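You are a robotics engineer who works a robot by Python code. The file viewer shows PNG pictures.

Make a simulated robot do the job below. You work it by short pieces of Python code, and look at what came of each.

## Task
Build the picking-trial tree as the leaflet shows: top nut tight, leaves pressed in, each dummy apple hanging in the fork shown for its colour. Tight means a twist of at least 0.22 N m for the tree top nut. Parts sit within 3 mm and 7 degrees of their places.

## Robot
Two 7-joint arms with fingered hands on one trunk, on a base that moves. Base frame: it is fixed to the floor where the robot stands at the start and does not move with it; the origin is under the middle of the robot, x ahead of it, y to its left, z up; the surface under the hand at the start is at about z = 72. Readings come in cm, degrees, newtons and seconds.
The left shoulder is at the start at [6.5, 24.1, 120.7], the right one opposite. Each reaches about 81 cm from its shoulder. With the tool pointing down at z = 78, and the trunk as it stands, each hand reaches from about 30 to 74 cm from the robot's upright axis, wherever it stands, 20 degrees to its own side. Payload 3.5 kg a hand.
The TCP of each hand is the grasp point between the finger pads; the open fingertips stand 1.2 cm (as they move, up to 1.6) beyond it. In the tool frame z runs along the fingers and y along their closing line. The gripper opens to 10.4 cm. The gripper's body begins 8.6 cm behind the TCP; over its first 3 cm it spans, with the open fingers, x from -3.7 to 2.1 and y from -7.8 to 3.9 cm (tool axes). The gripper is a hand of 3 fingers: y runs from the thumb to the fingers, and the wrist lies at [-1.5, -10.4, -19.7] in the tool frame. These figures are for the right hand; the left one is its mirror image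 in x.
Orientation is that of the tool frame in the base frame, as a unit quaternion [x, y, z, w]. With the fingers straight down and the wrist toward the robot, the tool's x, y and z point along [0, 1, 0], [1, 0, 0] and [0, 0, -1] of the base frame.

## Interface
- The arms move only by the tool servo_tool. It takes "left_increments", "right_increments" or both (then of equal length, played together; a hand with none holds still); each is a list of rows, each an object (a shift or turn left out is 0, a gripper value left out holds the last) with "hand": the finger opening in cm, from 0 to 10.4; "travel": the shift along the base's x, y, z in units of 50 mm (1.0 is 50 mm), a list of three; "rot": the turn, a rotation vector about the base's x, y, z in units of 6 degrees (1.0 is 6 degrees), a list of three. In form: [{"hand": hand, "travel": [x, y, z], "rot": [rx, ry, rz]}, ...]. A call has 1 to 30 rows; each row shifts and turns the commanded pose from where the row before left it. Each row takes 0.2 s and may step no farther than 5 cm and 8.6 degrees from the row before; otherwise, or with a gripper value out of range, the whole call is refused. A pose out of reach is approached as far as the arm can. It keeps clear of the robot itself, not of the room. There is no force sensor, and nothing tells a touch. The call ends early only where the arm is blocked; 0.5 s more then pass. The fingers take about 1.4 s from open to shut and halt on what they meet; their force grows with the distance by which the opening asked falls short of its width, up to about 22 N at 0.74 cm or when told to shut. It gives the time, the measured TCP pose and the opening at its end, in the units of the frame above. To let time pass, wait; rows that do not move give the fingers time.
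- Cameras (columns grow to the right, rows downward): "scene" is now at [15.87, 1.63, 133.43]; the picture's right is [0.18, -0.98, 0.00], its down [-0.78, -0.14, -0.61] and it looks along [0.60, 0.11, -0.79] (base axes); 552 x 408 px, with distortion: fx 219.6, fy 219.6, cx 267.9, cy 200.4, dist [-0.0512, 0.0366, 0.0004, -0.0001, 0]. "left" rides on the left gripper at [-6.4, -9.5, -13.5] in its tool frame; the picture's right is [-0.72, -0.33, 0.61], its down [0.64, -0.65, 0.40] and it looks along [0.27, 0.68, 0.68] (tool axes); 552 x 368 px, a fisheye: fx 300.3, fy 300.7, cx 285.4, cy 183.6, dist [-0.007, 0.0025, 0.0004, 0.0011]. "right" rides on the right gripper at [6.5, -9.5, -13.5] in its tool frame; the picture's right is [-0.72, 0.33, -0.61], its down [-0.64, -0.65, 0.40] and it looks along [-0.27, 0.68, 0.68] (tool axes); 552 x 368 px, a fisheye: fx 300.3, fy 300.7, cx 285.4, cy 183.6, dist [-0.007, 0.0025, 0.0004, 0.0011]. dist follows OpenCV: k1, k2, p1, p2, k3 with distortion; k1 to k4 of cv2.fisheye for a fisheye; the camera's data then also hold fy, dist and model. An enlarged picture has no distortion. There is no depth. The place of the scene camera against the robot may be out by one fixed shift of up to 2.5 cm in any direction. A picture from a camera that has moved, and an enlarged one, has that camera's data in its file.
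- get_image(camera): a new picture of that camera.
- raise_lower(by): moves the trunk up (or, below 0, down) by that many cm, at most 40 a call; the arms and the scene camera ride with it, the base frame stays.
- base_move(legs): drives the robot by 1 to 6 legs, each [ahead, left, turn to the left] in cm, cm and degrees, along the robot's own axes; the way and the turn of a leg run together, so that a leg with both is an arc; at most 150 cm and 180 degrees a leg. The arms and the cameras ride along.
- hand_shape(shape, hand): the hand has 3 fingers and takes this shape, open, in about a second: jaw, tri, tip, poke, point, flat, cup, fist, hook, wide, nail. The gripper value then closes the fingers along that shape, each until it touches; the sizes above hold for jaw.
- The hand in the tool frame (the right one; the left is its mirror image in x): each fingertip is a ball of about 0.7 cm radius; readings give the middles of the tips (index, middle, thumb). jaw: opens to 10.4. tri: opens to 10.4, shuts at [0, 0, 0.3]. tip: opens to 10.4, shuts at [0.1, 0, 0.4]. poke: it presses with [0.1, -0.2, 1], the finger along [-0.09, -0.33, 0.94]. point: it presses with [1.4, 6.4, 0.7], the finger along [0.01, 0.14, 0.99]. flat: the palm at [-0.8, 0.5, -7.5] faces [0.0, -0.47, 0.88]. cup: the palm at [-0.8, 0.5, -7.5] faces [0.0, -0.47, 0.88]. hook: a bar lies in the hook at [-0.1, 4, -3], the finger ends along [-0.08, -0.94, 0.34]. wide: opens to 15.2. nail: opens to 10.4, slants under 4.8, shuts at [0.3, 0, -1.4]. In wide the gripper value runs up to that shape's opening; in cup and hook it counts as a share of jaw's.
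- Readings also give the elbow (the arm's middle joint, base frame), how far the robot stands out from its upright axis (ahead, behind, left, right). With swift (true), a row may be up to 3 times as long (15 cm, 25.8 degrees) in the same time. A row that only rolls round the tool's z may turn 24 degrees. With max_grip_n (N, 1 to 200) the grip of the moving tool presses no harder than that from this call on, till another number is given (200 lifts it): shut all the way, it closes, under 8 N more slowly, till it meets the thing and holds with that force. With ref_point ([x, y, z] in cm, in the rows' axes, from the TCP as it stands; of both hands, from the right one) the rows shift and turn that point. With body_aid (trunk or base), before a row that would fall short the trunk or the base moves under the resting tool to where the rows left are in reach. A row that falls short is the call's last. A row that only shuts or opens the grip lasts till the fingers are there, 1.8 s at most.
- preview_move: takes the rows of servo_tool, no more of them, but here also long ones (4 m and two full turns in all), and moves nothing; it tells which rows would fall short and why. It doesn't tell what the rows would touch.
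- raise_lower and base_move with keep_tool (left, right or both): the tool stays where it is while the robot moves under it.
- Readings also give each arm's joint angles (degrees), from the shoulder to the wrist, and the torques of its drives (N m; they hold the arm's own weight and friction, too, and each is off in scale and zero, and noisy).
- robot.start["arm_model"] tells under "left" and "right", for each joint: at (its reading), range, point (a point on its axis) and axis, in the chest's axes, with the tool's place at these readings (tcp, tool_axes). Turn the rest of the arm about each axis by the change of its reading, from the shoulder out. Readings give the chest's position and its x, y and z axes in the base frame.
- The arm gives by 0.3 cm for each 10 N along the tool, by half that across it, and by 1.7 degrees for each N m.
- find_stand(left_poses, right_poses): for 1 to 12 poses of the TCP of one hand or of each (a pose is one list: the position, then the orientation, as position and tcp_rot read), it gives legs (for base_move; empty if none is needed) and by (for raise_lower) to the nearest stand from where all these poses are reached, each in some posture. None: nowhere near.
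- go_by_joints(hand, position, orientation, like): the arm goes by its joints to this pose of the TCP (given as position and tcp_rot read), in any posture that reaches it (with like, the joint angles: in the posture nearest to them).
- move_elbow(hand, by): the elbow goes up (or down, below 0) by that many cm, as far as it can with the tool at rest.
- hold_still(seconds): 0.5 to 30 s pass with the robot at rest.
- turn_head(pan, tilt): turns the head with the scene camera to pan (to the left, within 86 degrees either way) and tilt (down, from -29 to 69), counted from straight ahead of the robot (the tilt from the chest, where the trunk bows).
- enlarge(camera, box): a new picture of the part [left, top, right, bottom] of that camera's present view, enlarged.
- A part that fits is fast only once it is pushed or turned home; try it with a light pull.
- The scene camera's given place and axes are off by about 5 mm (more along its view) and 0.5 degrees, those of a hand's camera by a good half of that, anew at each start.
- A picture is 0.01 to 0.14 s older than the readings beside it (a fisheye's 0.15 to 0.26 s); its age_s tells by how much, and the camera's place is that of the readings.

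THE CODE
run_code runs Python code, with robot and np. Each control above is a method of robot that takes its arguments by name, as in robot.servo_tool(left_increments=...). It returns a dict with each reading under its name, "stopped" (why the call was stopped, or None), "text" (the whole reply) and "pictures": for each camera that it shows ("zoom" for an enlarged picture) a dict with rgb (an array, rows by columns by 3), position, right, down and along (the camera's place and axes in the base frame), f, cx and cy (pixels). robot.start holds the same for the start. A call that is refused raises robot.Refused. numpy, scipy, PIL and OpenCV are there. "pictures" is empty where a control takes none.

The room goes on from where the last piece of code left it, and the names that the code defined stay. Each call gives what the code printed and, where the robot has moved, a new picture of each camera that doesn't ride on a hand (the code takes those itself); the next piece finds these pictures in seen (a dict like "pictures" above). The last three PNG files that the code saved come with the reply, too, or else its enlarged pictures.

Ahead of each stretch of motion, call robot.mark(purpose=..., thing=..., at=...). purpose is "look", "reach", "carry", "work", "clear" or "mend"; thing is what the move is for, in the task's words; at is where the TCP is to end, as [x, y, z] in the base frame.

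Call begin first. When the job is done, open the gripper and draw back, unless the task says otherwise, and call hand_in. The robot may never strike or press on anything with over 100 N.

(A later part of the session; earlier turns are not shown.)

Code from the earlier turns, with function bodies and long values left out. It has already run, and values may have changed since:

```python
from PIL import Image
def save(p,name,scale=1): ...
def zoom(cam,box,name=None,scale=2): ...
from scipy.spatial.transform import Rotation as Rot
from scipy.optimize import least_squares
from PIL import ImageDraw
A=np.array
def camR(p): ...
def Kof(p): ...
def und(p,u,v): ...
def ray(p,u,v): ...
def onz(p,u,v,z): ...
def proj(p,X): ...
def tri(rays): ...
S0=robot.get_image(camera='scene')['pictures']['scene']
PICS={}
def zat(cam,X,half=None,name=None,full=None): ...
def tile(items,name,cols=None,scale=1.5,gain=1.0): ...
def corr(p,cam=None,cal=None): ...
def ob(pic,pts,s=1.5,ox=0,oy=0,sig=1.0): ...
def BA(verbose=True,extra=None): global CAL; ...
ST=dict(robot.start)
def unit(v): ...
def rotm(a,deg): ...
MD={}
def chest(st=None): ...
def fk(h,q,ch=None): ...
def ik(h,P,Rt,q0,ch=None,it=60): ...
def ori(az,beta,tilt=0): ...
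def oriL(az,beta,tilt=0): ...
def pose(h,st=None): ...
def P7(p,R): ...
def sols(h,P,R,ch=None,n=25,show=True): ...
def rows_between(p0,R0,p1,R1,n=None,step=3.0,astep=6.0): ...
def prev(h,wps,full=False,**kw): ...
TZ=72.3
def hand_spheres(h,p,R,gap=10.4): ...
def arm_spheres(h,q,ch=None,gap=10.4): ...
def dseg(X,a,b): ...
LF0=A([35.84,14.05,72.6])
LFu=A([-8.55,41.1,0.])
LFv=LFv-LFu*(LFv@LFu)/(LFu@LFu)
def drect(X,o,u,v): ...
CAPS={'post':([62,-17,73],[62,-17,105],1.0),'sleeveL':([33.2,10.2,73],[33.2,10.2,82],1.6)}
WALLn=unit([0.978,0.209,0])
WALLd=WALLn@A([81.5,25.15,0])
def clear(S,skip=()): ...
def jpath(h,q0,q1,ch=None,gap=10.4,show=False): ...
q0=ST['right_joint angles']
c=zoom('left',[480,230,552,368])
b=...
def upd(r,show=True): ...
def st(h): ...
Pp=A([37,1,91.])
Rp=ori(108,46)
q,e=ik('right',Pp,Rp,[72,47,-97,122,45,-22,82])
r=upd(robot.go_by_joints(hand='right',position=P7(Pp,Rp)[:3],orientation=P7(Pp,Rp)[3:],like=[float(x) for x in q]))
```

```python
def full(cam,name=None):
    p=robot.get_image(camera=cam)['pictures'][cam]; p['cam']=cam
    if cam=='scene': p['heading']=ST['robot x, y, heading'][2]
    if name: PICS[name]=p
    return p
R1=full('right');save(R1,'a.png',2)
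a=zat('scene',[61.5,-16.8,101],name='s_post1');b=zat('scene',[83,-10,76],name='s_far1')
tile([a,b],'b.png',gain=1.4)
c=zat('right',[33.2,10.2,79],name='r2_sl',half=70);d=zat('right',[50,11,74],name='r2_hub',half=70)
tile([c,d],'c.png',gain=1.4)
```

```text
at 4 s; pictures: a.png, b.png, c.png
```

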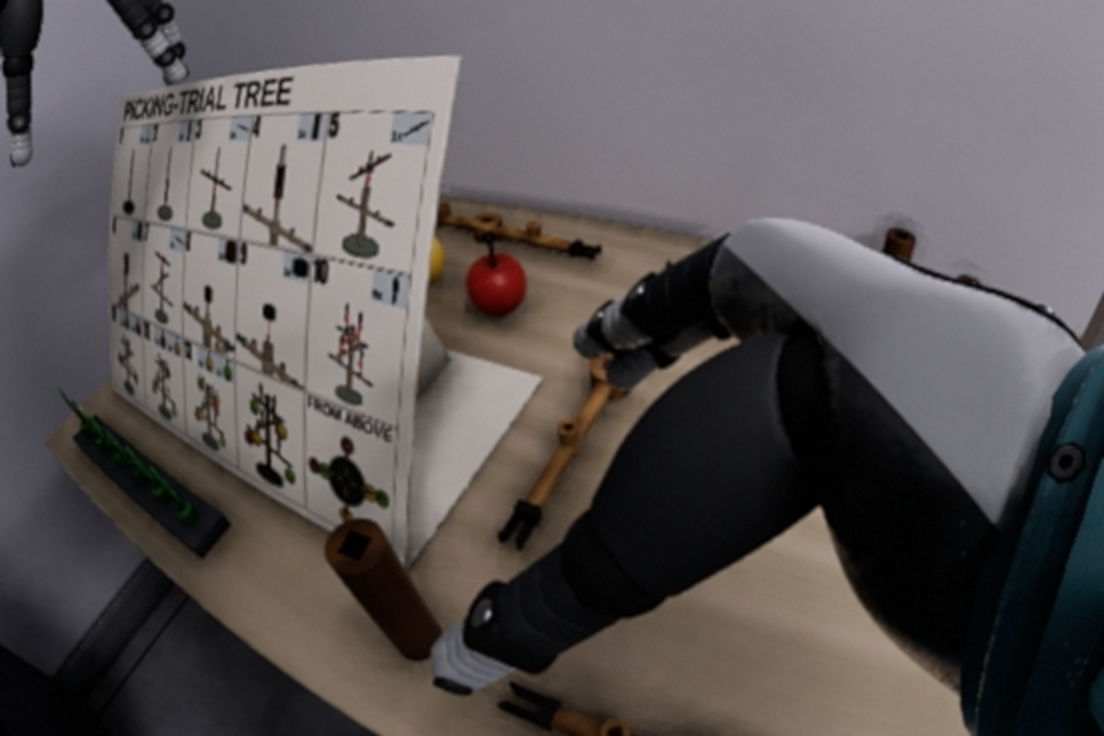

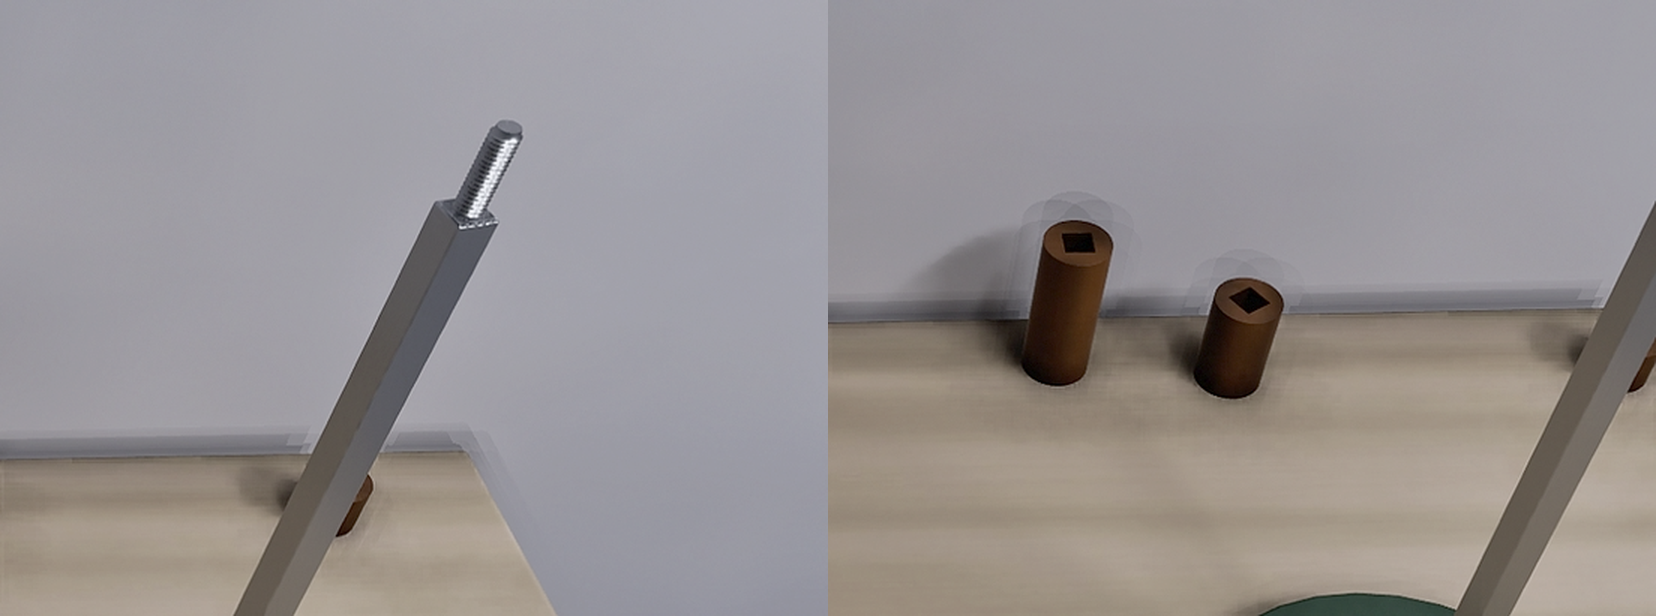

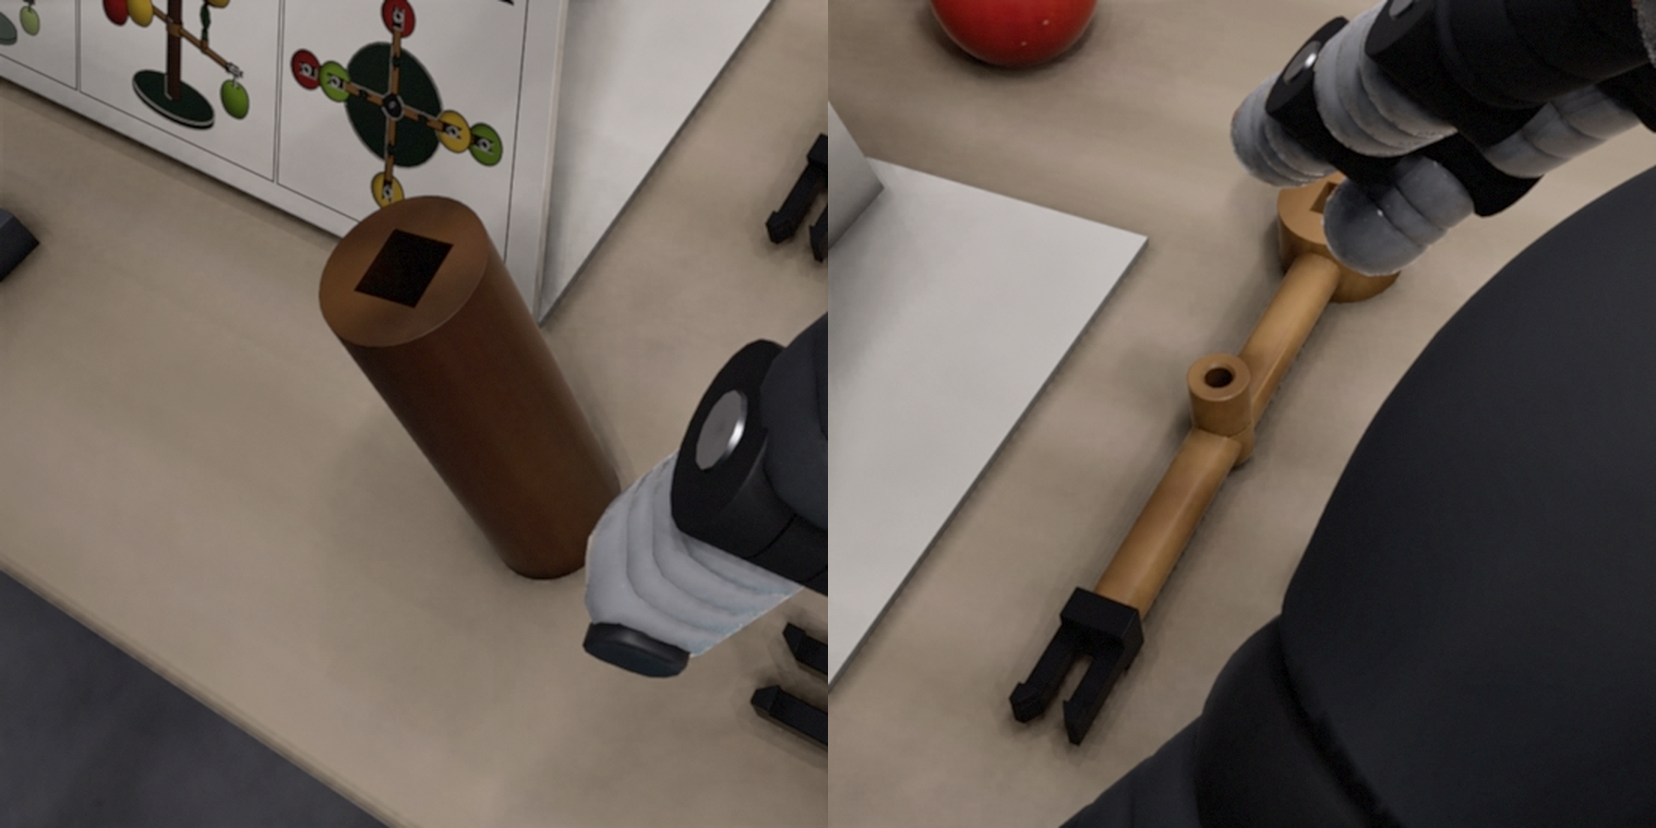

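```python
from scipy.ndimage import map_coordinates, gaussian_filter
ob('r2_sl',dict(slTL=(396,229),slTR=(454,245),slBR=(414,308),slBL=(354,290),gb3=(276,182)))
ob('r2_hub',dict(foot=(1148,237),sock=(1219,377),fkL=(1077,587),fkR=(1140,610)),ox=828)
P=BA()
for k in('slTL','slTR','slBR','slBL','foot','sock','nut','fkL','fkR'): print(k,P[k])
def perp(a):
    a=unit(a); b=unit(np.cross(a,[1,0,0] if abs(a[0])<.9 else [0,1,0])); return b,np.cross(a,b)
def seg(a,b,n=10,m=0.1): t=np.linspace(m,1-m,n)[:,None]; return A(a)*(1-t)+A(b)*t
def circ(c,ax,r,cp,a0=-180,a1=180,n=36):
    ax=unit(ax); u=cp-c; u=unit(u-ax*(u@ax)); v=np.cross(ax,u); t=np.radians(np.linspace(a0,a1,n))[:,None]
    return c+r*(np.cos(t)*u+np.sin(t)*v)
def sil(a,b,r,cp,n=14,m=0.04):
    ax=unit(b-a); u=cp-a; u=u-ax*(u@ax); d=np.linalg.norm(u); u/=d; v=np.cross(ax,u); cs=r/d; sn=np.sqrt(1-cs*cs)
    return [seg(a+r*(cs*u+s*sn*v),b+r*(cs*u+s*sn*v),n,m) for s in(1,-1)]
def frame(x): return A(x[:3]),Rot.from_rotvec(np.radians([x[3],x[4],0])).as_matrix()@rotm([0,0,1],x[5])
def sq(c,R,w,n=6):
    C=[c+R@A([i*w/2,j*w/2,0]) for i,j in((1,1),(-1,1),(-1,-1),(1,-1))]
    return [seg(C[k],C[(k+1)%4],n,0.15) for k in range(4)]
def m_sleeve(x,cp):
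    # x: bottom centre xyz, tilt x,y, yaw, length, radius, hole
    c,R=frame(x); z=R[:,2]; top=c+z*x[6]
    L=sil(c,top,x[7],cp)+[circ(c,z,x[7],cp,-80,80,18)]
    if (cp-top)@z>0: L+=[circ(top,z,x[7],cp)]+sq(top,R,x[8])
    else: L+=[circ(top,z,x[7],cp,-80,80,18)]
    return L
def m_post(x,cp,lo=12,stud=True):
    # x: shoulder centre xyz, tilts, yaw, width, stud length, stud radius
    c,R=frame(x); z=R[:,2]; w=x[6]; L=[]
    C=[c+R@A([i*w/2,j*w/2,0]) for i,j in((1,1),(-1,1),(-1,-1),(1,-1))]
    k=int(np.argmin([np.linalg.norm((q-cp)[:2]) for q in C]))
    for i in(-1,0,1): L.append(seg(C[(k+i)%4],C[(k+i)%4]-z*lo,24,0.01))
    L+=[seg(C[k],C[(k+1)%4],5,.15),seg(C[k],C[(k-1)%4],5,.15)]
    if stud: L+=sil(c+z*.7,c+z*(x[7]-.15),x[8],cp,8)+[circ(c+z*x[7],z,x[8]*.8,cp,120,240,7)]
    return L
def edgeimg(p):
    if '_g' not in p:
        g=(np.asarray(p['rgb'],float)/255)**0.6
        p['_g']=[gaussian_filter(g[...,k],0.8) for k in range(3)]
    return p['_g']
def occl(X,cp,S):
    if S is None or len(S)==0: return np.zeros(len(X),bool)
    d=X-cp; L=np.linalg.norm(d,axis=1); d=d/L[:,None]; v=S[:,:3]-cp; t=d@v.T
    return (((v**2).sum(1)[None]-t**2<S[:,3][None]**2)&(t<L[:,None])&(t>0)).any(1)
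def fit(model,x0,pics,sig,search=(10,6,3,2),occ=None,out=None,scale=1.5,thr=0.006,gain=1.5,prior=None,shift=None,crop=None,quiet=False):
    """sig: prior sigma for each parameter (0 = fixed). shift: sigma (px) of a free image shift for each picture"""
    x0=A(x0,float); x=x0.copy(); sig=A(sig,float); fr=sig>0; xp=x0 if prior is None else A(prior,float)
    ps=[PICS[k] if isinstance(k,str) else k for k in pics]; C=[corr(p) for p in ps]
    sh=np.zeros((len(ps),2)); shs=np.broadcast_to(A(shift if shift is not None else 1e-3,float),(len(ps),))
    M=lambda x,i:(model[i] if isinstance(model,list) else model)(x,C[i]['position'])
    for w in search:
        D=[]
        for i,(p,c) in enumerate(zip(ps,C)):
            Ls=M(x,i); U=[proj(c,l)+sh[i] for l in Ls]; T=np.vstack([np.gradient(u,axis=0) for u in U]); U=np.vstack(U); X=np.vstack(Ls)
            T/=np.maximum(np.linalg.norm(T,axis=1),1e-9)[:,None]; N=np.stack([-T[:,1],T[:,0]],1)
            s=np.arange(-w-1,w+1.01,.25); G=edgeimg(p); H,W=G[0].shape; g=0
            for ch in G:
                pr=0
                for tt in(-1.5,0,1.5):
                    Q=U[:,None]+s[None,:,None]*N[:,None]+tt*T[:,None]; pr=pr+map_coordinates(ch,[Q[...,1],Q[...,0]],order=1,mode='nearest')/3
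                g=g+(pr[:,4:]-pr[:,:-4])**2
            g=np.sqrt(g/3); s2=s[2:-2]; k=np.argmax(g*np.exp(-.5*(s2/(w*1.0))**2),1); gm=g[np.arange(len(k)),k]
            kk=np.clip(k,1,len(s2)-2); ii=np.arange(len(k)); den=g[ii,kk-1]-2*g[ii,kk]+g[ii,kk+1]
            off=s2[kk]+.25*np.clip(np.where(den<0,.5*(g[ii,kk-1]-g[ii,kk+1])/np.minimum(den,-1e-12),0),-2,2)
            ok=(gm>thr)&(k>0)&(k<len(s2)-1)&(U[:,0]>3)&(U[:,0]<W-4)&(U[:,1]>3)&(U[:,1]<H-4)&~occl(X,c['position'],occ)
            D.append((U+off[:,None]*N,N,ok,np.clip(gm/0.03,.3,1)))
        nf=fr.sum()
        def f(y,det=False):
            xx=x.copy(); xx[fr]=y[:nf]; s_=y[nf:].reshape(-1,2); r=[]
            for i,(E,N,ok,wt) in enumerate(D):
                e=((proj(C[i],np.vstack(M(xx,i)))+s_[i]-E)*N).sum(1)[ok]
                if det: r.append(e)
                else:
                    k_=max(.6,w/5); r.append(wt[ok]*np.sign(e)*k_*np.sqrt(np.log1p((e/k_)**2))/.7)
            if det: return r
            return np.r_[np.concatenate(r),(xx-xp)[fr]/sig[fr],(s_/shs[:,None]).ravel()]
        s=least_squares(f,np.r_[x[fr],sh.ravel()],x_scale='jac',diff_step=None,max_nfev=25); x[fr]=s.x[:nf]; sh=s.x[nf:].reshape(-1,2)
    e=f(s.x,True); sd=np.zeros(len(x)); sd[fr]=np.sqrt(np.diag(np.linalg.pinv(s.jac.T@s.jac)))[:nf]
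    if not quiet:
        print('fit',np.round(x,3).tolist()); print('  sd',sd.round(3).tolist(),'inl',[f"{(abs(a)<1).sum()}/{len(a)}" for a in e],'shift',sh.round(1).tolist() if shift is not None else '')
    if out:
        ims=[]
        for i,p in enumerate(ps):
            U=proj(C[i],np.vstack(M(x,i)))+sh[i]; E,N,ok,_=D[i]; good=ok&(abs(((U-E)*N).sum(1))<1)
            ims.append(draw(p,[(U[good],'lime'),(U[ok&~good],'red'),(U[~ok],'blue')],scale,gain,crop=U if crop else None))
        tile(ims,out)
    return x
def draw(p,sets,scale=1.5,gain=1.5,crop=None,size=700):
    a=(255*(np.asarray(p['rgb'])/255.)**(1/gain)).astype(np.uint8); im=Image.fromarray(a); o=A([0,0])
    if crop is not None:
        lo=np.maximum(crop.min(0)-25,0); hi=np.minimum(crop.max(0)+25,[im.width,im.height]); o=lo.astype(int); hi=hi.astype(int)
        im=im.crop((*o,*hi)); scale=min(size/max(im.size),5)
    im=im.resize((int(im.width*scale),int(im.height*scale)),Image.LANCZOS); d=ImageDraw.Draw(im)
    for U,col in sets:
        for u,v in (A(U).reshape(-1,2)-o+.5)*scale-.5: d.ellipse([u-1.2,v-1.2,u+1.2,v+1.2],fill=col)
    return im
c=(P['slTL']+P['slBR']+P['slTR']+P['slBL'])/4
xs=fit(m_sleeve,[c[0],c[1],c[2]-11,0,0,19,11,1.5,1.25],['s_slL','r2_sl'],[1,1,1,0,0,5,1,.2,.2],out='a.png',shift=[2,1],crop=True)
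pc=corr(PICS['s_post1']); print([onz(pc,(u+.5)/1.5-.5,(v+.5)/1.5-.5,z) for u,v,z in((467,214,99),(467,214,100),(467,214,101))])
print(onz(corr(S0,'scene'),348,210.5,73.4))
```

```text
scene [ 0.22  0.37 -0.27 -0.05  0.09 -0.19 -1.12  0.3  -0.03] +- [0.18 0.2  0.18 0.38 0.39 0.62 0.53 0.43 0.55]
left [-0.07 -0.09  0.02 -0.06  0.1  -0.04] +- [0.21 0.17 0.2  0.16 0.18 0.15]
right [-0.12 -0.07  0.    0.11  0.04  0.19] +- [0.16 0.21 0.18 0.12 0.16 0.09]
rms 0.35129606868059143
slTL [33.64 10.89 82.84]
slTR [34.05  9.72 82.82]
slBR [32.86  9.28 82.79]
slBL [32.43 10.49 82.8 ]
foot [54.94 17.94 71.88]
sock [50.04 11.42 74.62]
nut [48.01  4.71 73.2 ]
fkL [44.11 10.95 73.43]
fkR [44.41  9.43 73.45]
fit [33.25, 10.229, 71.469, 0.0, 0.0, 20.079, 11.173, 1.506, 1.286]
  sd [0.022, 0.045, 0.098, 0.0, 0.0, 0.679, 0.039, 0.004, 0.008] inl ['99/105', '96/101'] shift [[2.5, -1.0], [0.6, -0.5]]
[array([ 69.66, -20.79,  99.  ]), array([ 68.06, -20.13, 100.  ]), array([ 66.46, -19.47, 101.  ])]
[ 61.52 -17.66  73.4 ]
at 4 s; pictures: a.png
```

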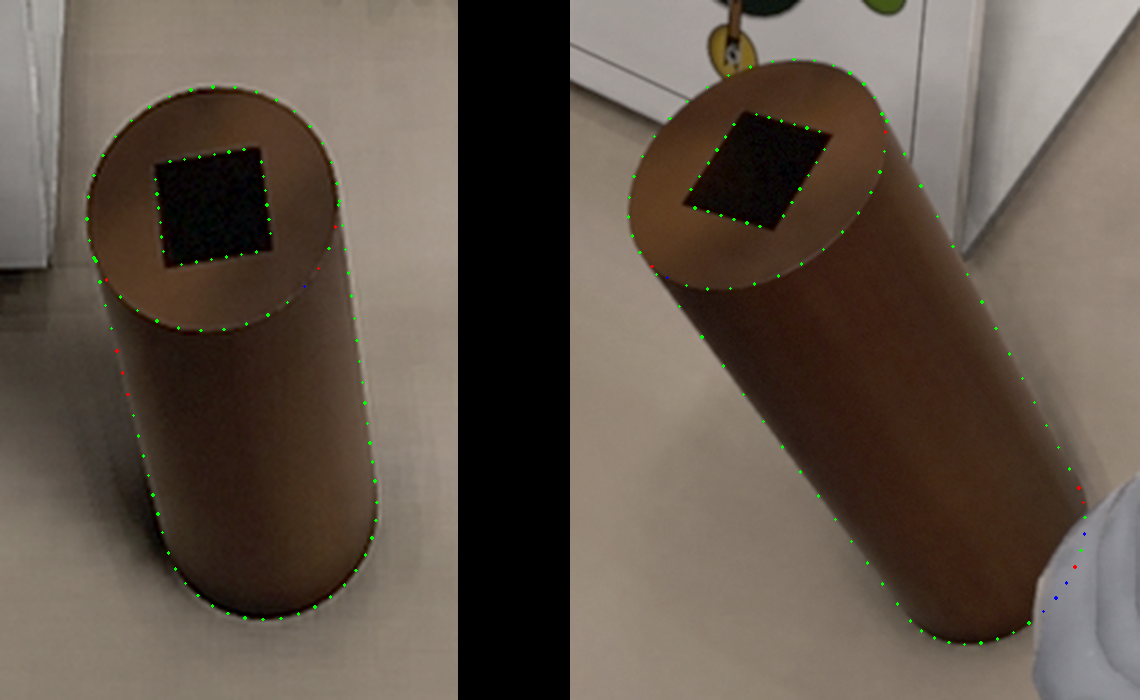

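```python
from scipy.spatial.transform import Slerp
TZ=71.7
CAPS['post']=([61.8,-17.8,73],[61.8,-17.8,106],1.0)
def path(h,wps,v=18.,w=36.,blend=4.,acc=40.,start=None):
    """smooth path through waypoints [(p,R)]; returns poses every 0.2 s"""
    p0,R0=start or pose(h); W=[(p0,R0)]
    for p,R in wps: W.append((A(p,float),W[-1][1] if R is None else R))
    L=[max(np.linalg.norm(b[0]-a[0]),np.degrees(Rot.from_matrix(b[1]@a[1].T).magnitude())*v/w,1e-4) for a,b in zip(W,W[1:])]
    S=np.r_[0,np.cumsum(L)]; sl=Slerp(S,Rot.from_matrix([x[1] for x in W])); PP=A([x[0] for x in W])
    lin=lambda s:(A([np.interp(s,S,PP[:,k]) for k in range(3)]),sl(np.clip(s,0,S[-1])))
    def at(s):
        for i in range(1,len(W)-1):
            b=min(blend,L[i-1]/2,L[i]/2)
            if abs(s-S[i])<b:
                t=(s-S[i]+b)/(2*b); (pa,ra),(pb,rb)=lin(S[i]-b+t*b),lin(S[i]+t*b)
                return pa*(1-t)+pb*t,Slerp([0,1],Rot.concatenate([ra,rb]))(t).as_matrix()
        p,r=lin(s); return p,r.as_matrix()
    D=S[-1]; ta=min(v/acc,np.sqrt(D/acc)); vm=acc*ta; T=D/vm+ta; n=max(1,int(np.ceil(T/.2-1e-6))); out=[]
    for t in np.linspace(0,T,n+1)[1:]:
        s=.5*acc*t*t if t<ta else D-.5*acc*(T-t)**2 if t>T-ta else .5*acc*ta*ta+vm*(t-ta)
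        out.append(at(min(s,D)))
    return out
def torows(h,ps,hand=None,start=None):
    p,R=start or pose(h); rows=[]
    for k,(P_,R_) in enumerate(ps):
        rw=dict(travel=[float(x) for x in (P_-p)/5],rot=[float(x) for x in np.degrees(Rot.from_matrix(R_@R.T).as_rotvec())/6]); p,R=P_,R_; rows.append(rw)
    if hand is not None:
        for fr,g in (hand if isinstance(hand,list) else [(0,hand)]): rows[min(int(fr*len(rows)),len(rows)-1)]['hand']=float(g)
    return rows
def sim(h,ps,gap=None,skip=(),q=None,ch=None,show=True):
    q=A(ST[h+'_joint angles']) if q is None else A(q); best={}; m=MD[h]; mg=99; em=0; gap=ST[h+'_finger_gap'] if gap is None else gap
    for P_,R_ in ps:
        q,e=ik(h,P_,R_,q,ch); em=max(em,e); c=clear(arm_spheres(h,q,ch,gap),skip); mg=min(mg,(q-m['rng'][:,0]).min(),(m['rng'][:,1]-q).min())
        for k in c: best[k]=min(best.get(k,99),c[k])
    if show: print('sim err',round(em,2),'margin',round(mg),'q',q.round(0),{k:v for k,v in best.items() if v<6})
    return q,em,best
def pv(h,rows):
    if len(rows)>30:
        k=int(np.ceil(len(rows)/30)); rr=[]
        for i in range(0,len(rows),k):
            R=Rot.identity()
            for r in rows[i:i+k]: R=Rot.from_rotvec(np.radians(A(r.get('rot',[0,0,0]))*6))*R
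            rr.append(dict(travel=[float(x) for x in np.sum([r.get('travel',[0,0,0]) for r in rows[i:i+k]],0)],rot=[float(x) for x in np.degrees(R.as_rotvec())/6]))
        rows=rr
    return robot.preview_move(**{h+'_increments':rows})['text'].split('\n')[0]
def play(h,rows,**kw):
    for i in range(0,len(rows),30):
        r=upd(robot.servo_tool(**{h+'_increments':rows[i:i+30]},**kw))
        if r.get('stopped'): break
    return r
def move(h,wps,hand=None,v=18.,w=36.,blend=4.,dry=False,gap=None,skip=(),check=True,**kw):
    ps=path(h,wps,v,w,blend); rows=torows(h,ps,hand)
    if check or dry:
        sim(h,ps,gap,skip); t=pv(h,rows)
        if dry or 'every row' not in t: print('PREVIEW',len(rows),t)
        if dry: return
        if 'every row' not in t: raise RuntimeError('not in reach')
    r=play(h,rows,**kw); p,R=pose(h)
    print(h,'at',p,'err',p-ps[-1][0],np.degrees(Rot.from_matrix(R@ps[-1][1].T).as_rotvec()),'gap',ST[h+'_finger_gap'],'q',A(ST[h+'_joint angles']).round(0),'t',ST['t'])
    return r
def grip(h,g,n=None):
    kw={} if n is None else dict(max_grip_n=n)
    r=upd(robot.servo_tool(**{h+'_increments':[dict(hand=g)]},**kw)); print('gap',ST[h+'_finger_gap'],A(ST[h+'_fingertips']).tolist(),'p',pose(h)[0]); return r
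def hv(az): return A([np.cos(np.radians(az)),np.sin(np.radians(az)),0])
Rg=ori(108,46); G=A([33.25,10.23,78.3])-hv(108)*.13
move('right',[(G-hv(108)*3.5+[0,0,3.5],Rg),(G,Rg)],hand=5.5,v=12,gap=5.5)
R1=full('right');save(R1,'a.png',1.5)
a=zat('scene',G,name='s_g1');b=zat('right',G,name='r_g1',half=110)
tile([a,b],'b.png',gain=1.4)
```

```text
sim err 0.01 margin 18 q [ 39.  24. -84. 105.   5. -35.  94.] {'leaflet': 2.7, 'table': 4.6, 'sleeveL': 0.7}
right at [33.36 10.13 78.31] err [0.07 0.02 0.01] [ 0.08 -0.11  0.11] gap 5.44 q [ 38.  24. -84. 105.   6. -35.  93.] t 6.3
at 6 s; pictures: scene, a.png, b.png
```

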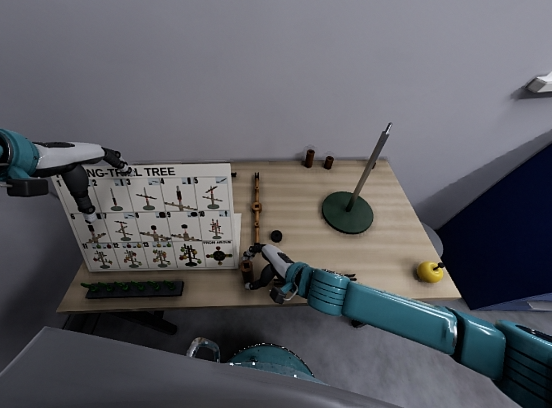

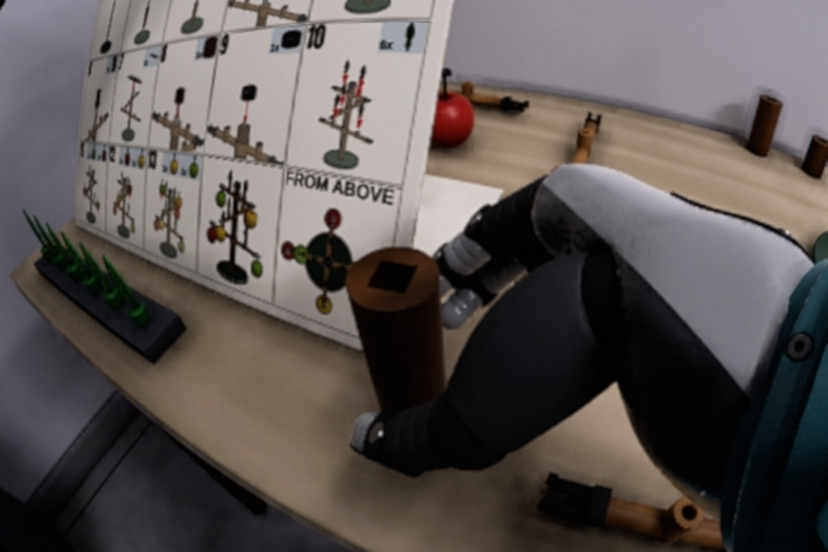

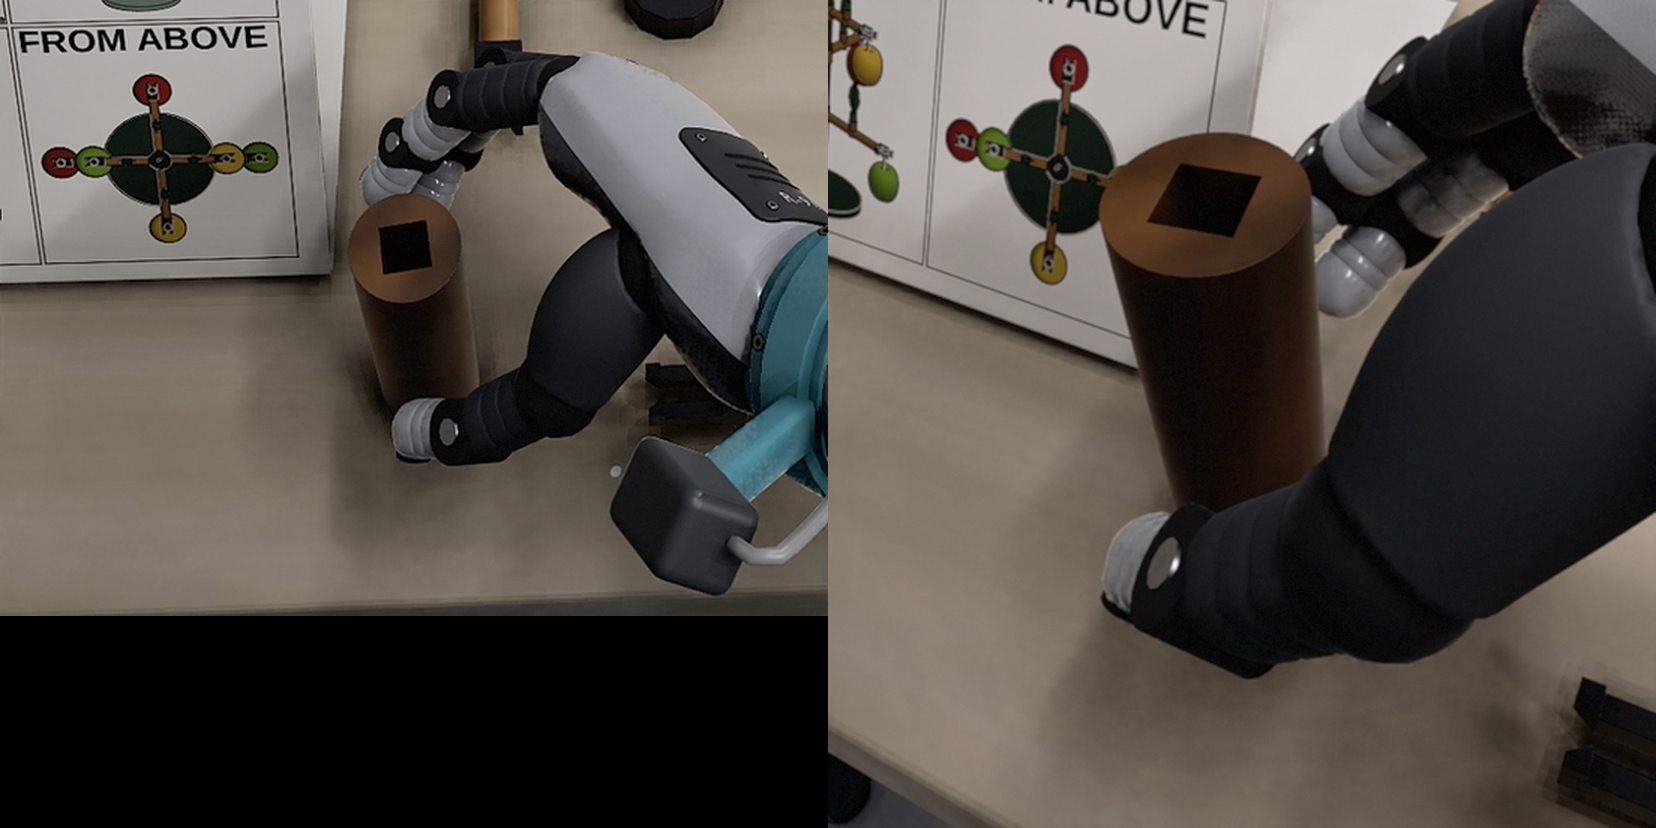

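```python
ob('r_g1',dict(slTL=(1179,162),slTR=(1263,176),slBR=(1233,237),slBL=(1146,222)),ox=828)
a=zat('scene',[61.8,-17.8,76],name='s_base1');b=zat('right',[83,-7,76],name='r_far1')
a2=zat('scene',[61.8,-17.8,100],name='s_post2')
c=zat('right',[28,30,76],name='r_rack',half=55); d=zat('right',[40,22,84],name='r_lf',half=70)
tile([a,b],'a.png',gain=1.4);tile([c,d],'b.png',gain=1.4)
```

```text
at 6 s; pictures: a.png, b.png
```

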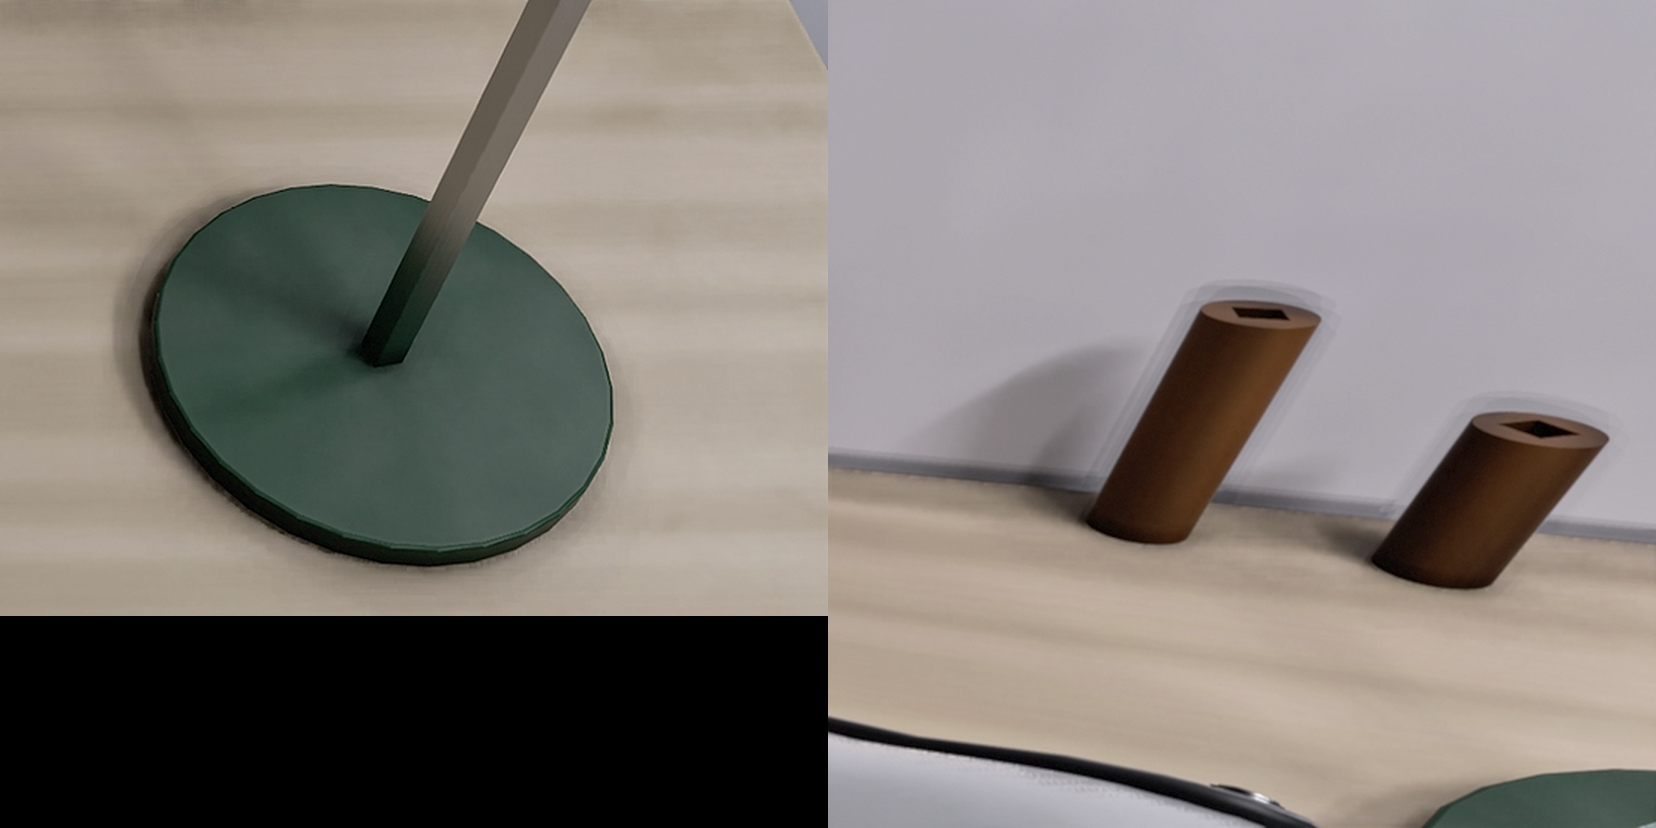

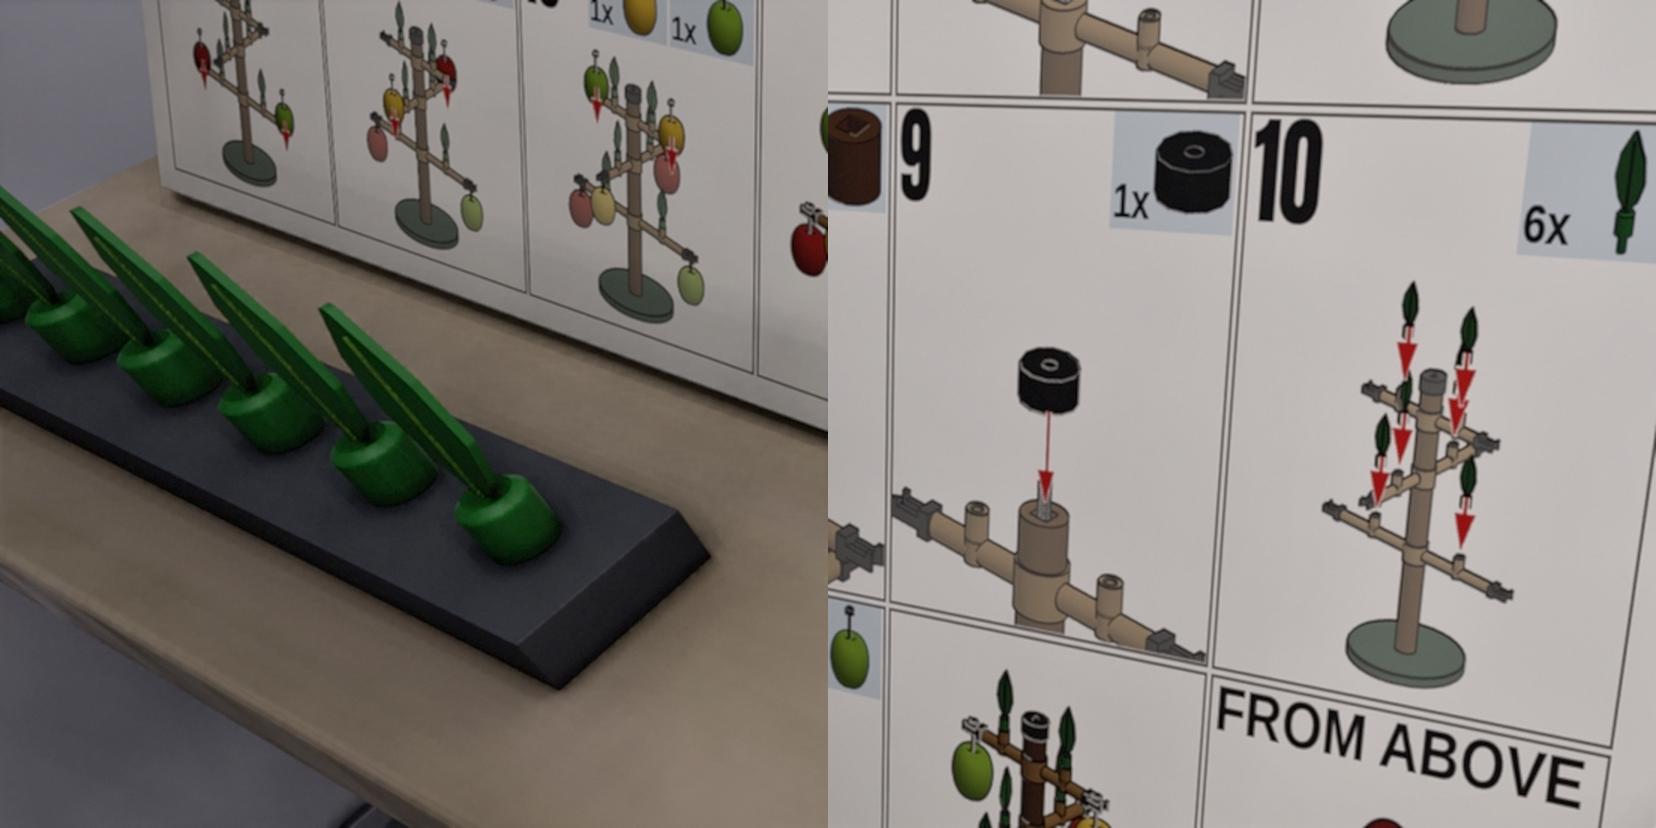

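```python
ob('r_rack',dict(rkB=(679,511),rkF=(517,645),gb1=(756,375),gb2=(528,294)))
ob('r_far1',dict(slM=(1260,314),slS=(1540,429)),ox=828)
ob('s_far1',dict(slM=(1078,243),slS=(1249,300)),ox=828)
ob('r_lf',dict(g10c=(1517,254)),ox=828,sig=2)
P=BA()
for k in('slTL','slTR','slBR','slBL','foot','sock','nut','slM','slS','rkB','rkF'): print(k,P[k])
def m_base(x,cp):
    # x as for the post, then base top z, base radius, thickness
    c,R=frame(x); z=R[:,2]; b=c-z*(c[2]-x[9])
    return [circ(b,z,x[10],cp,-150,150,50),circ(b-z*x[11],z,x[10],cp,-70,70,20)]+[l-z*(c[2]-x[9]-12.5) for l in m_post(x,cp,12,False)[:3]]
x0=[61.7,-17.75,103.9,0,0,12,1.2,2.4,.4,72.9,8.5,1.2]
xp_=fit([m_post,m_base],x0,['s_post2','s_base1'],[1,1,1,0,0,10,0,.5,.1,.001,1,.3],search=(16,10,6,3,2),out='a.png',crop=True)
grip('right',0,8)
```

```text
scene [ 0.17  0.09  0.   -0.06  0.09 -0.19 -1.2   0.34 -0.08] +- [0.14 0.16 0.14 0.38 0.39 0.62 0.52 0.41 0.55]
left [-0.24 -0.13  0.29 -0.26  0.26 -0.07] +- [0.18 0.16 0.18 0.14 0.16 0.13]
right [-0.13 -0.62  0.24  0.08  0.03  0.19] +- [0.09 0.16 0.09 0.1  0.16 0.08]
rms 0.43012427105803674
slTL [33.45 11.26 82.77]
slTR [33.87 10.06 82.76]
slBR [32.68  9.62 82.74]
slBL [32.24 10.84 82.74]
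foot [54.7  18.37 71.88]
sock [49.83 11.83 74.55]
nut [47.8   5.12 73.11]
slM [82.77 -2.61 78.52]
slS [ 83.43 -10.48  75.95]
rkB [29.18 28.18 73.26]
rkF [25.68 27.41 73.29]
fit [61.198, -17.309, 104.114, 0.0, 0.0, 155.599, 1.2, 1.967, 0.134, 72.9, 8.343, 1.162]
  sd [0.019, 0.008, 0.02, 0.0, 0.0, 0.465, 0.0, 0.024, 0.007, 0.001, 0.015, 0.046] inl ['58/78', '73/105'] shift 
gap 2.43 [[0.62, 1.71, 0.44], [-1.08, 1.77, 0.41], [-0.01, -2.14, 0.31]] p [33.35 10.1  78.33]
at 8 s; pictures: scene, a.png
```

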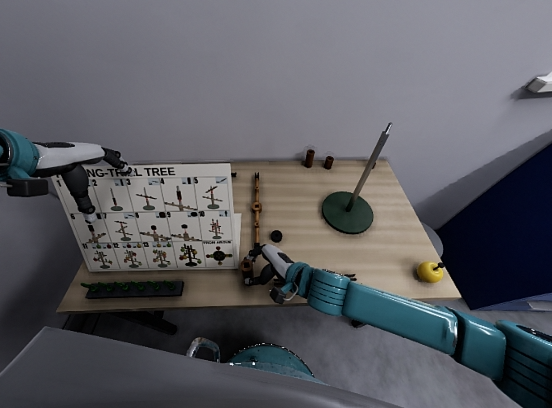

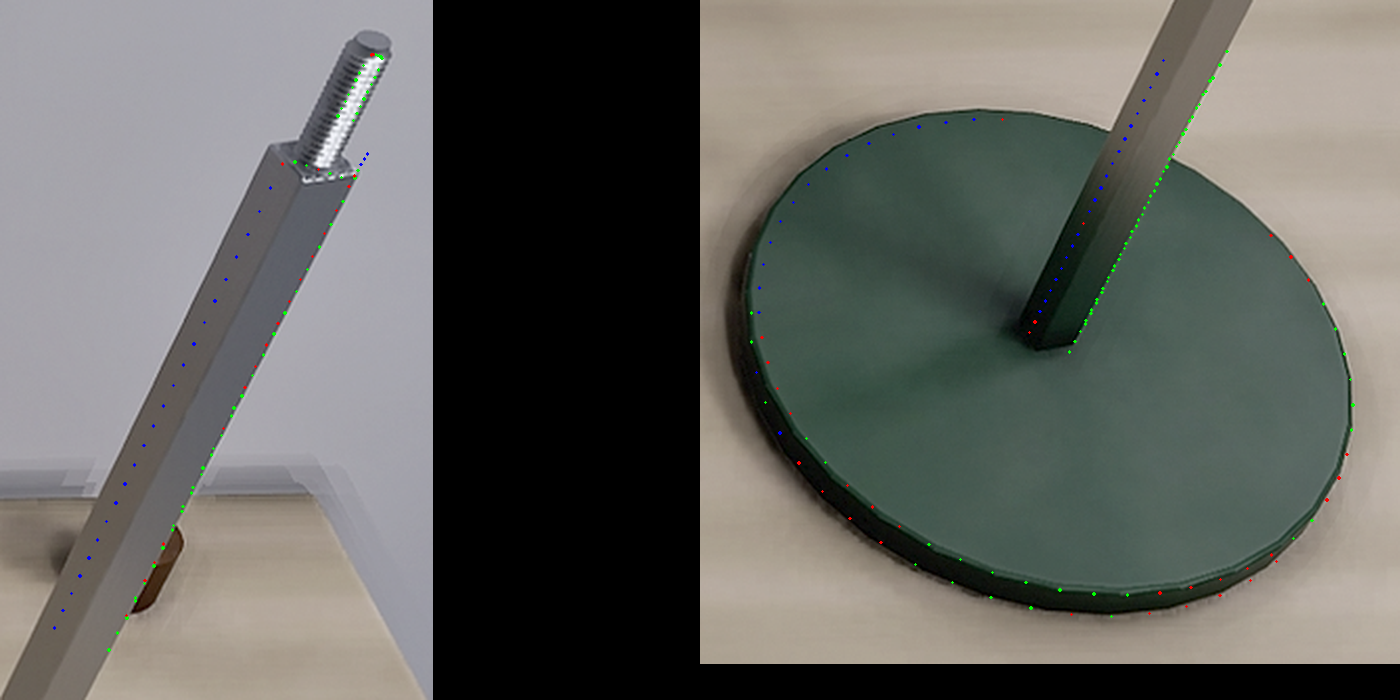

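```python
pc=corr(PICS['s_post2']); b0=onz(corr(PICS['s_base1']),385/1.5,356/1.5,72.9); print(b0)
def on_vert(p,u,v,xy):
    o,d=ray(p,u,v); t=((A(xy[:2])-o[:2])@d[:2])/(d[:2]@d[:2]); return o+t*d
t0=on_vert(corr(PICS['s_post1']),467/1.5,214/1.5,b0); print(t0)
x0=[*t0,0,0,15,1.2,2.4,.4,72.9,8.5,1.2]
xp_=fit([m_post,m_base],x0,['s_post2','s_base1'],[1,1,1,0,0,3,0,.2,.03,.001,1,.3],search=(6,4,3,2),out='a.png',crop=True,shift=[.01,4])
G=pose('right')[0]
a=zat('scene',G,name='s_g2');b=zat('right',G+[0,0,1],name='r_g2',half=90)
def HS(h,infl=0.): 
    S=hand_spheres(h,*pose(h),ST[h+'_finger_gap']); S[:,3]+=infl; return S
xs=fit(m_sleeve,[33.15,10.35,71.6,0,0,20,11.15,1.5,1.28],['s_g2','r_g2'],[1,1,1,2,2,5,0,0,0],out='b.png',shift=[2,.1],crop=True,occ=HS('right'),search=(14,8,5,3,2))
```

```text
[ 61.35 -17.3   72.9 ]
[ 61.38 -17.24 103.8 ]
fit [62.04, -17.449, 103.418, 0.0, 0.0, 23.155, 1.2, 2.528, 0.373, 72.9, 8.577, 1.166]
  sd [0.171, 0.07, 0.111, 0.0, 0.0, 0.528, 0.0, 0.024, 0.009, 0.001, 0.017, 0.031] inl ['90/105', '128/140'] shift [[0.0, -0.0], [-5.3, 8.0]]
fit [33.031, 10.378, 71.824, 0.15, 0.046, 19.742, 11.15, 1.5, 1.28]
  sd [0.01, 0.014, 0.012, 0.063, 0.054, 0.533, 0.0, 0.0, 0.0] inl ['74/89', '74/87'] shift [[-1.3, -2.4], [-0.0, 0.0]]
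at 8 s; pictures: a.png, b.png
```

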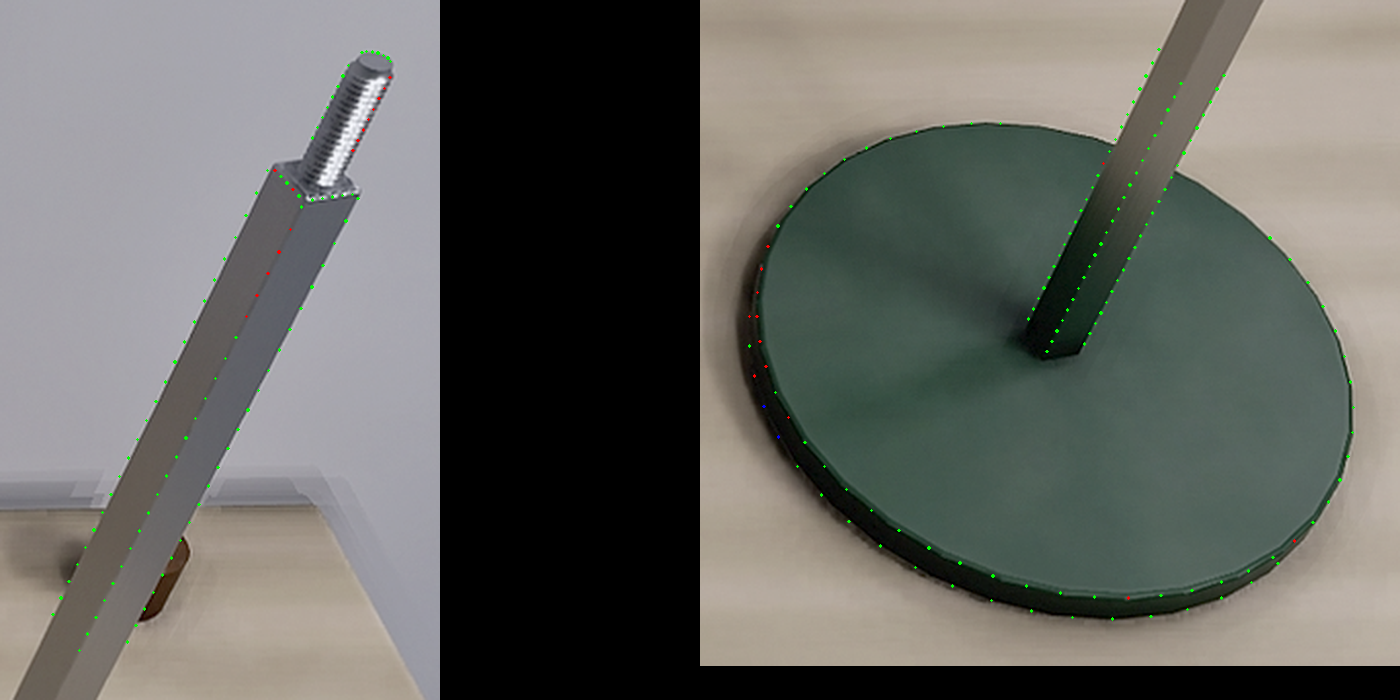

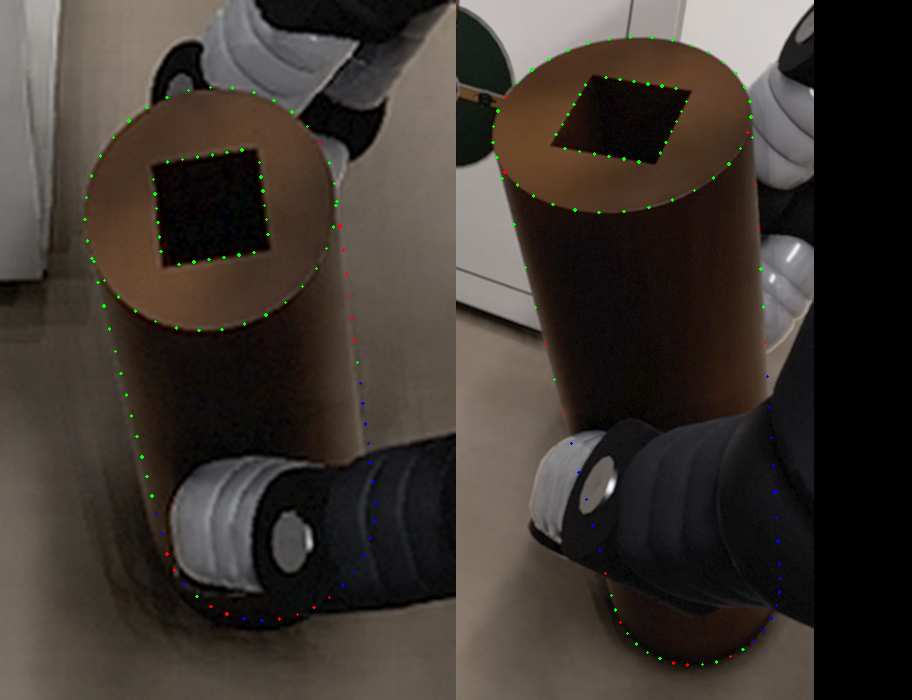

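```python
def inhand(h,x):
    p,R=pose(h); c,Ro=frame(x); return R.T@(c-p),R.T@Ro
def tcp_for(ih,c,Ro): R=Ro@ih[1].T; return A(c,float)-R@ih[0],R
def xof(c,R):
    z=R[:,2]; ax=np.cross([0,0,1],z); s=np.linalg.norm(ax); rv=ax/max(s,1e-12)*np.arctan2(s,z[2]); Y=Rot.from_rotvec(rv).as_matrix().T@R
    return [*c,*np.degrees(rv[:2]),np.degrees(np.arctan2(Y[1,0],Y[0,0]))]
def held(h,ih): p,R=pose(h); return xof(p+R@ih[0],R@ih[1])
Rz=lambda a:rotm([0,0,1],a)
IH=inhand('right',xs); del CAPS['sleeveL']
POST=A([61.7,-17.4,103.6])
Pt,Rt=tcp_for(IH,[POST[0],POST[1],107.8],Rz(23)); print(Pt)
p,R=pose('right')
robot.mark(purpose='carry',thing='long trunk sleeve',at=[float(x) for x in Pt-[0,0,34.8]])
move('right',[(p+[0.5,-1,8],R),(Pt+[-9,3,0.5],Rt),(Pt,Rt)],v=22,blend=8,skip=('post',))
a=zat('scene',POST+[0,0,5],name='s_i1');b=zat('right',POST+[0,0,2],name='r_i1',half=60)
tile([a,b],'b.png',gain=1.4)
R1=full('right');save(R1,'a.png',1.5)
```

```text
[ 62.03 -17.64 114.31]
sim err 0.01 margin 19 q [ 94.  40. -69.  61. 118. -66.  10.] {'leaflet': 4.2, 'table': 5.3}
right at [ 62.01 -17.59 114.31] err [-0.02  0.05  0.  ] [ 0.05  0.34 -0.29] gap 2.36 q [ 93.  40. -67.  62. 116. -67.  11.] t 11.8
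at 12 s; pictures: scene, b.png, a.png
```

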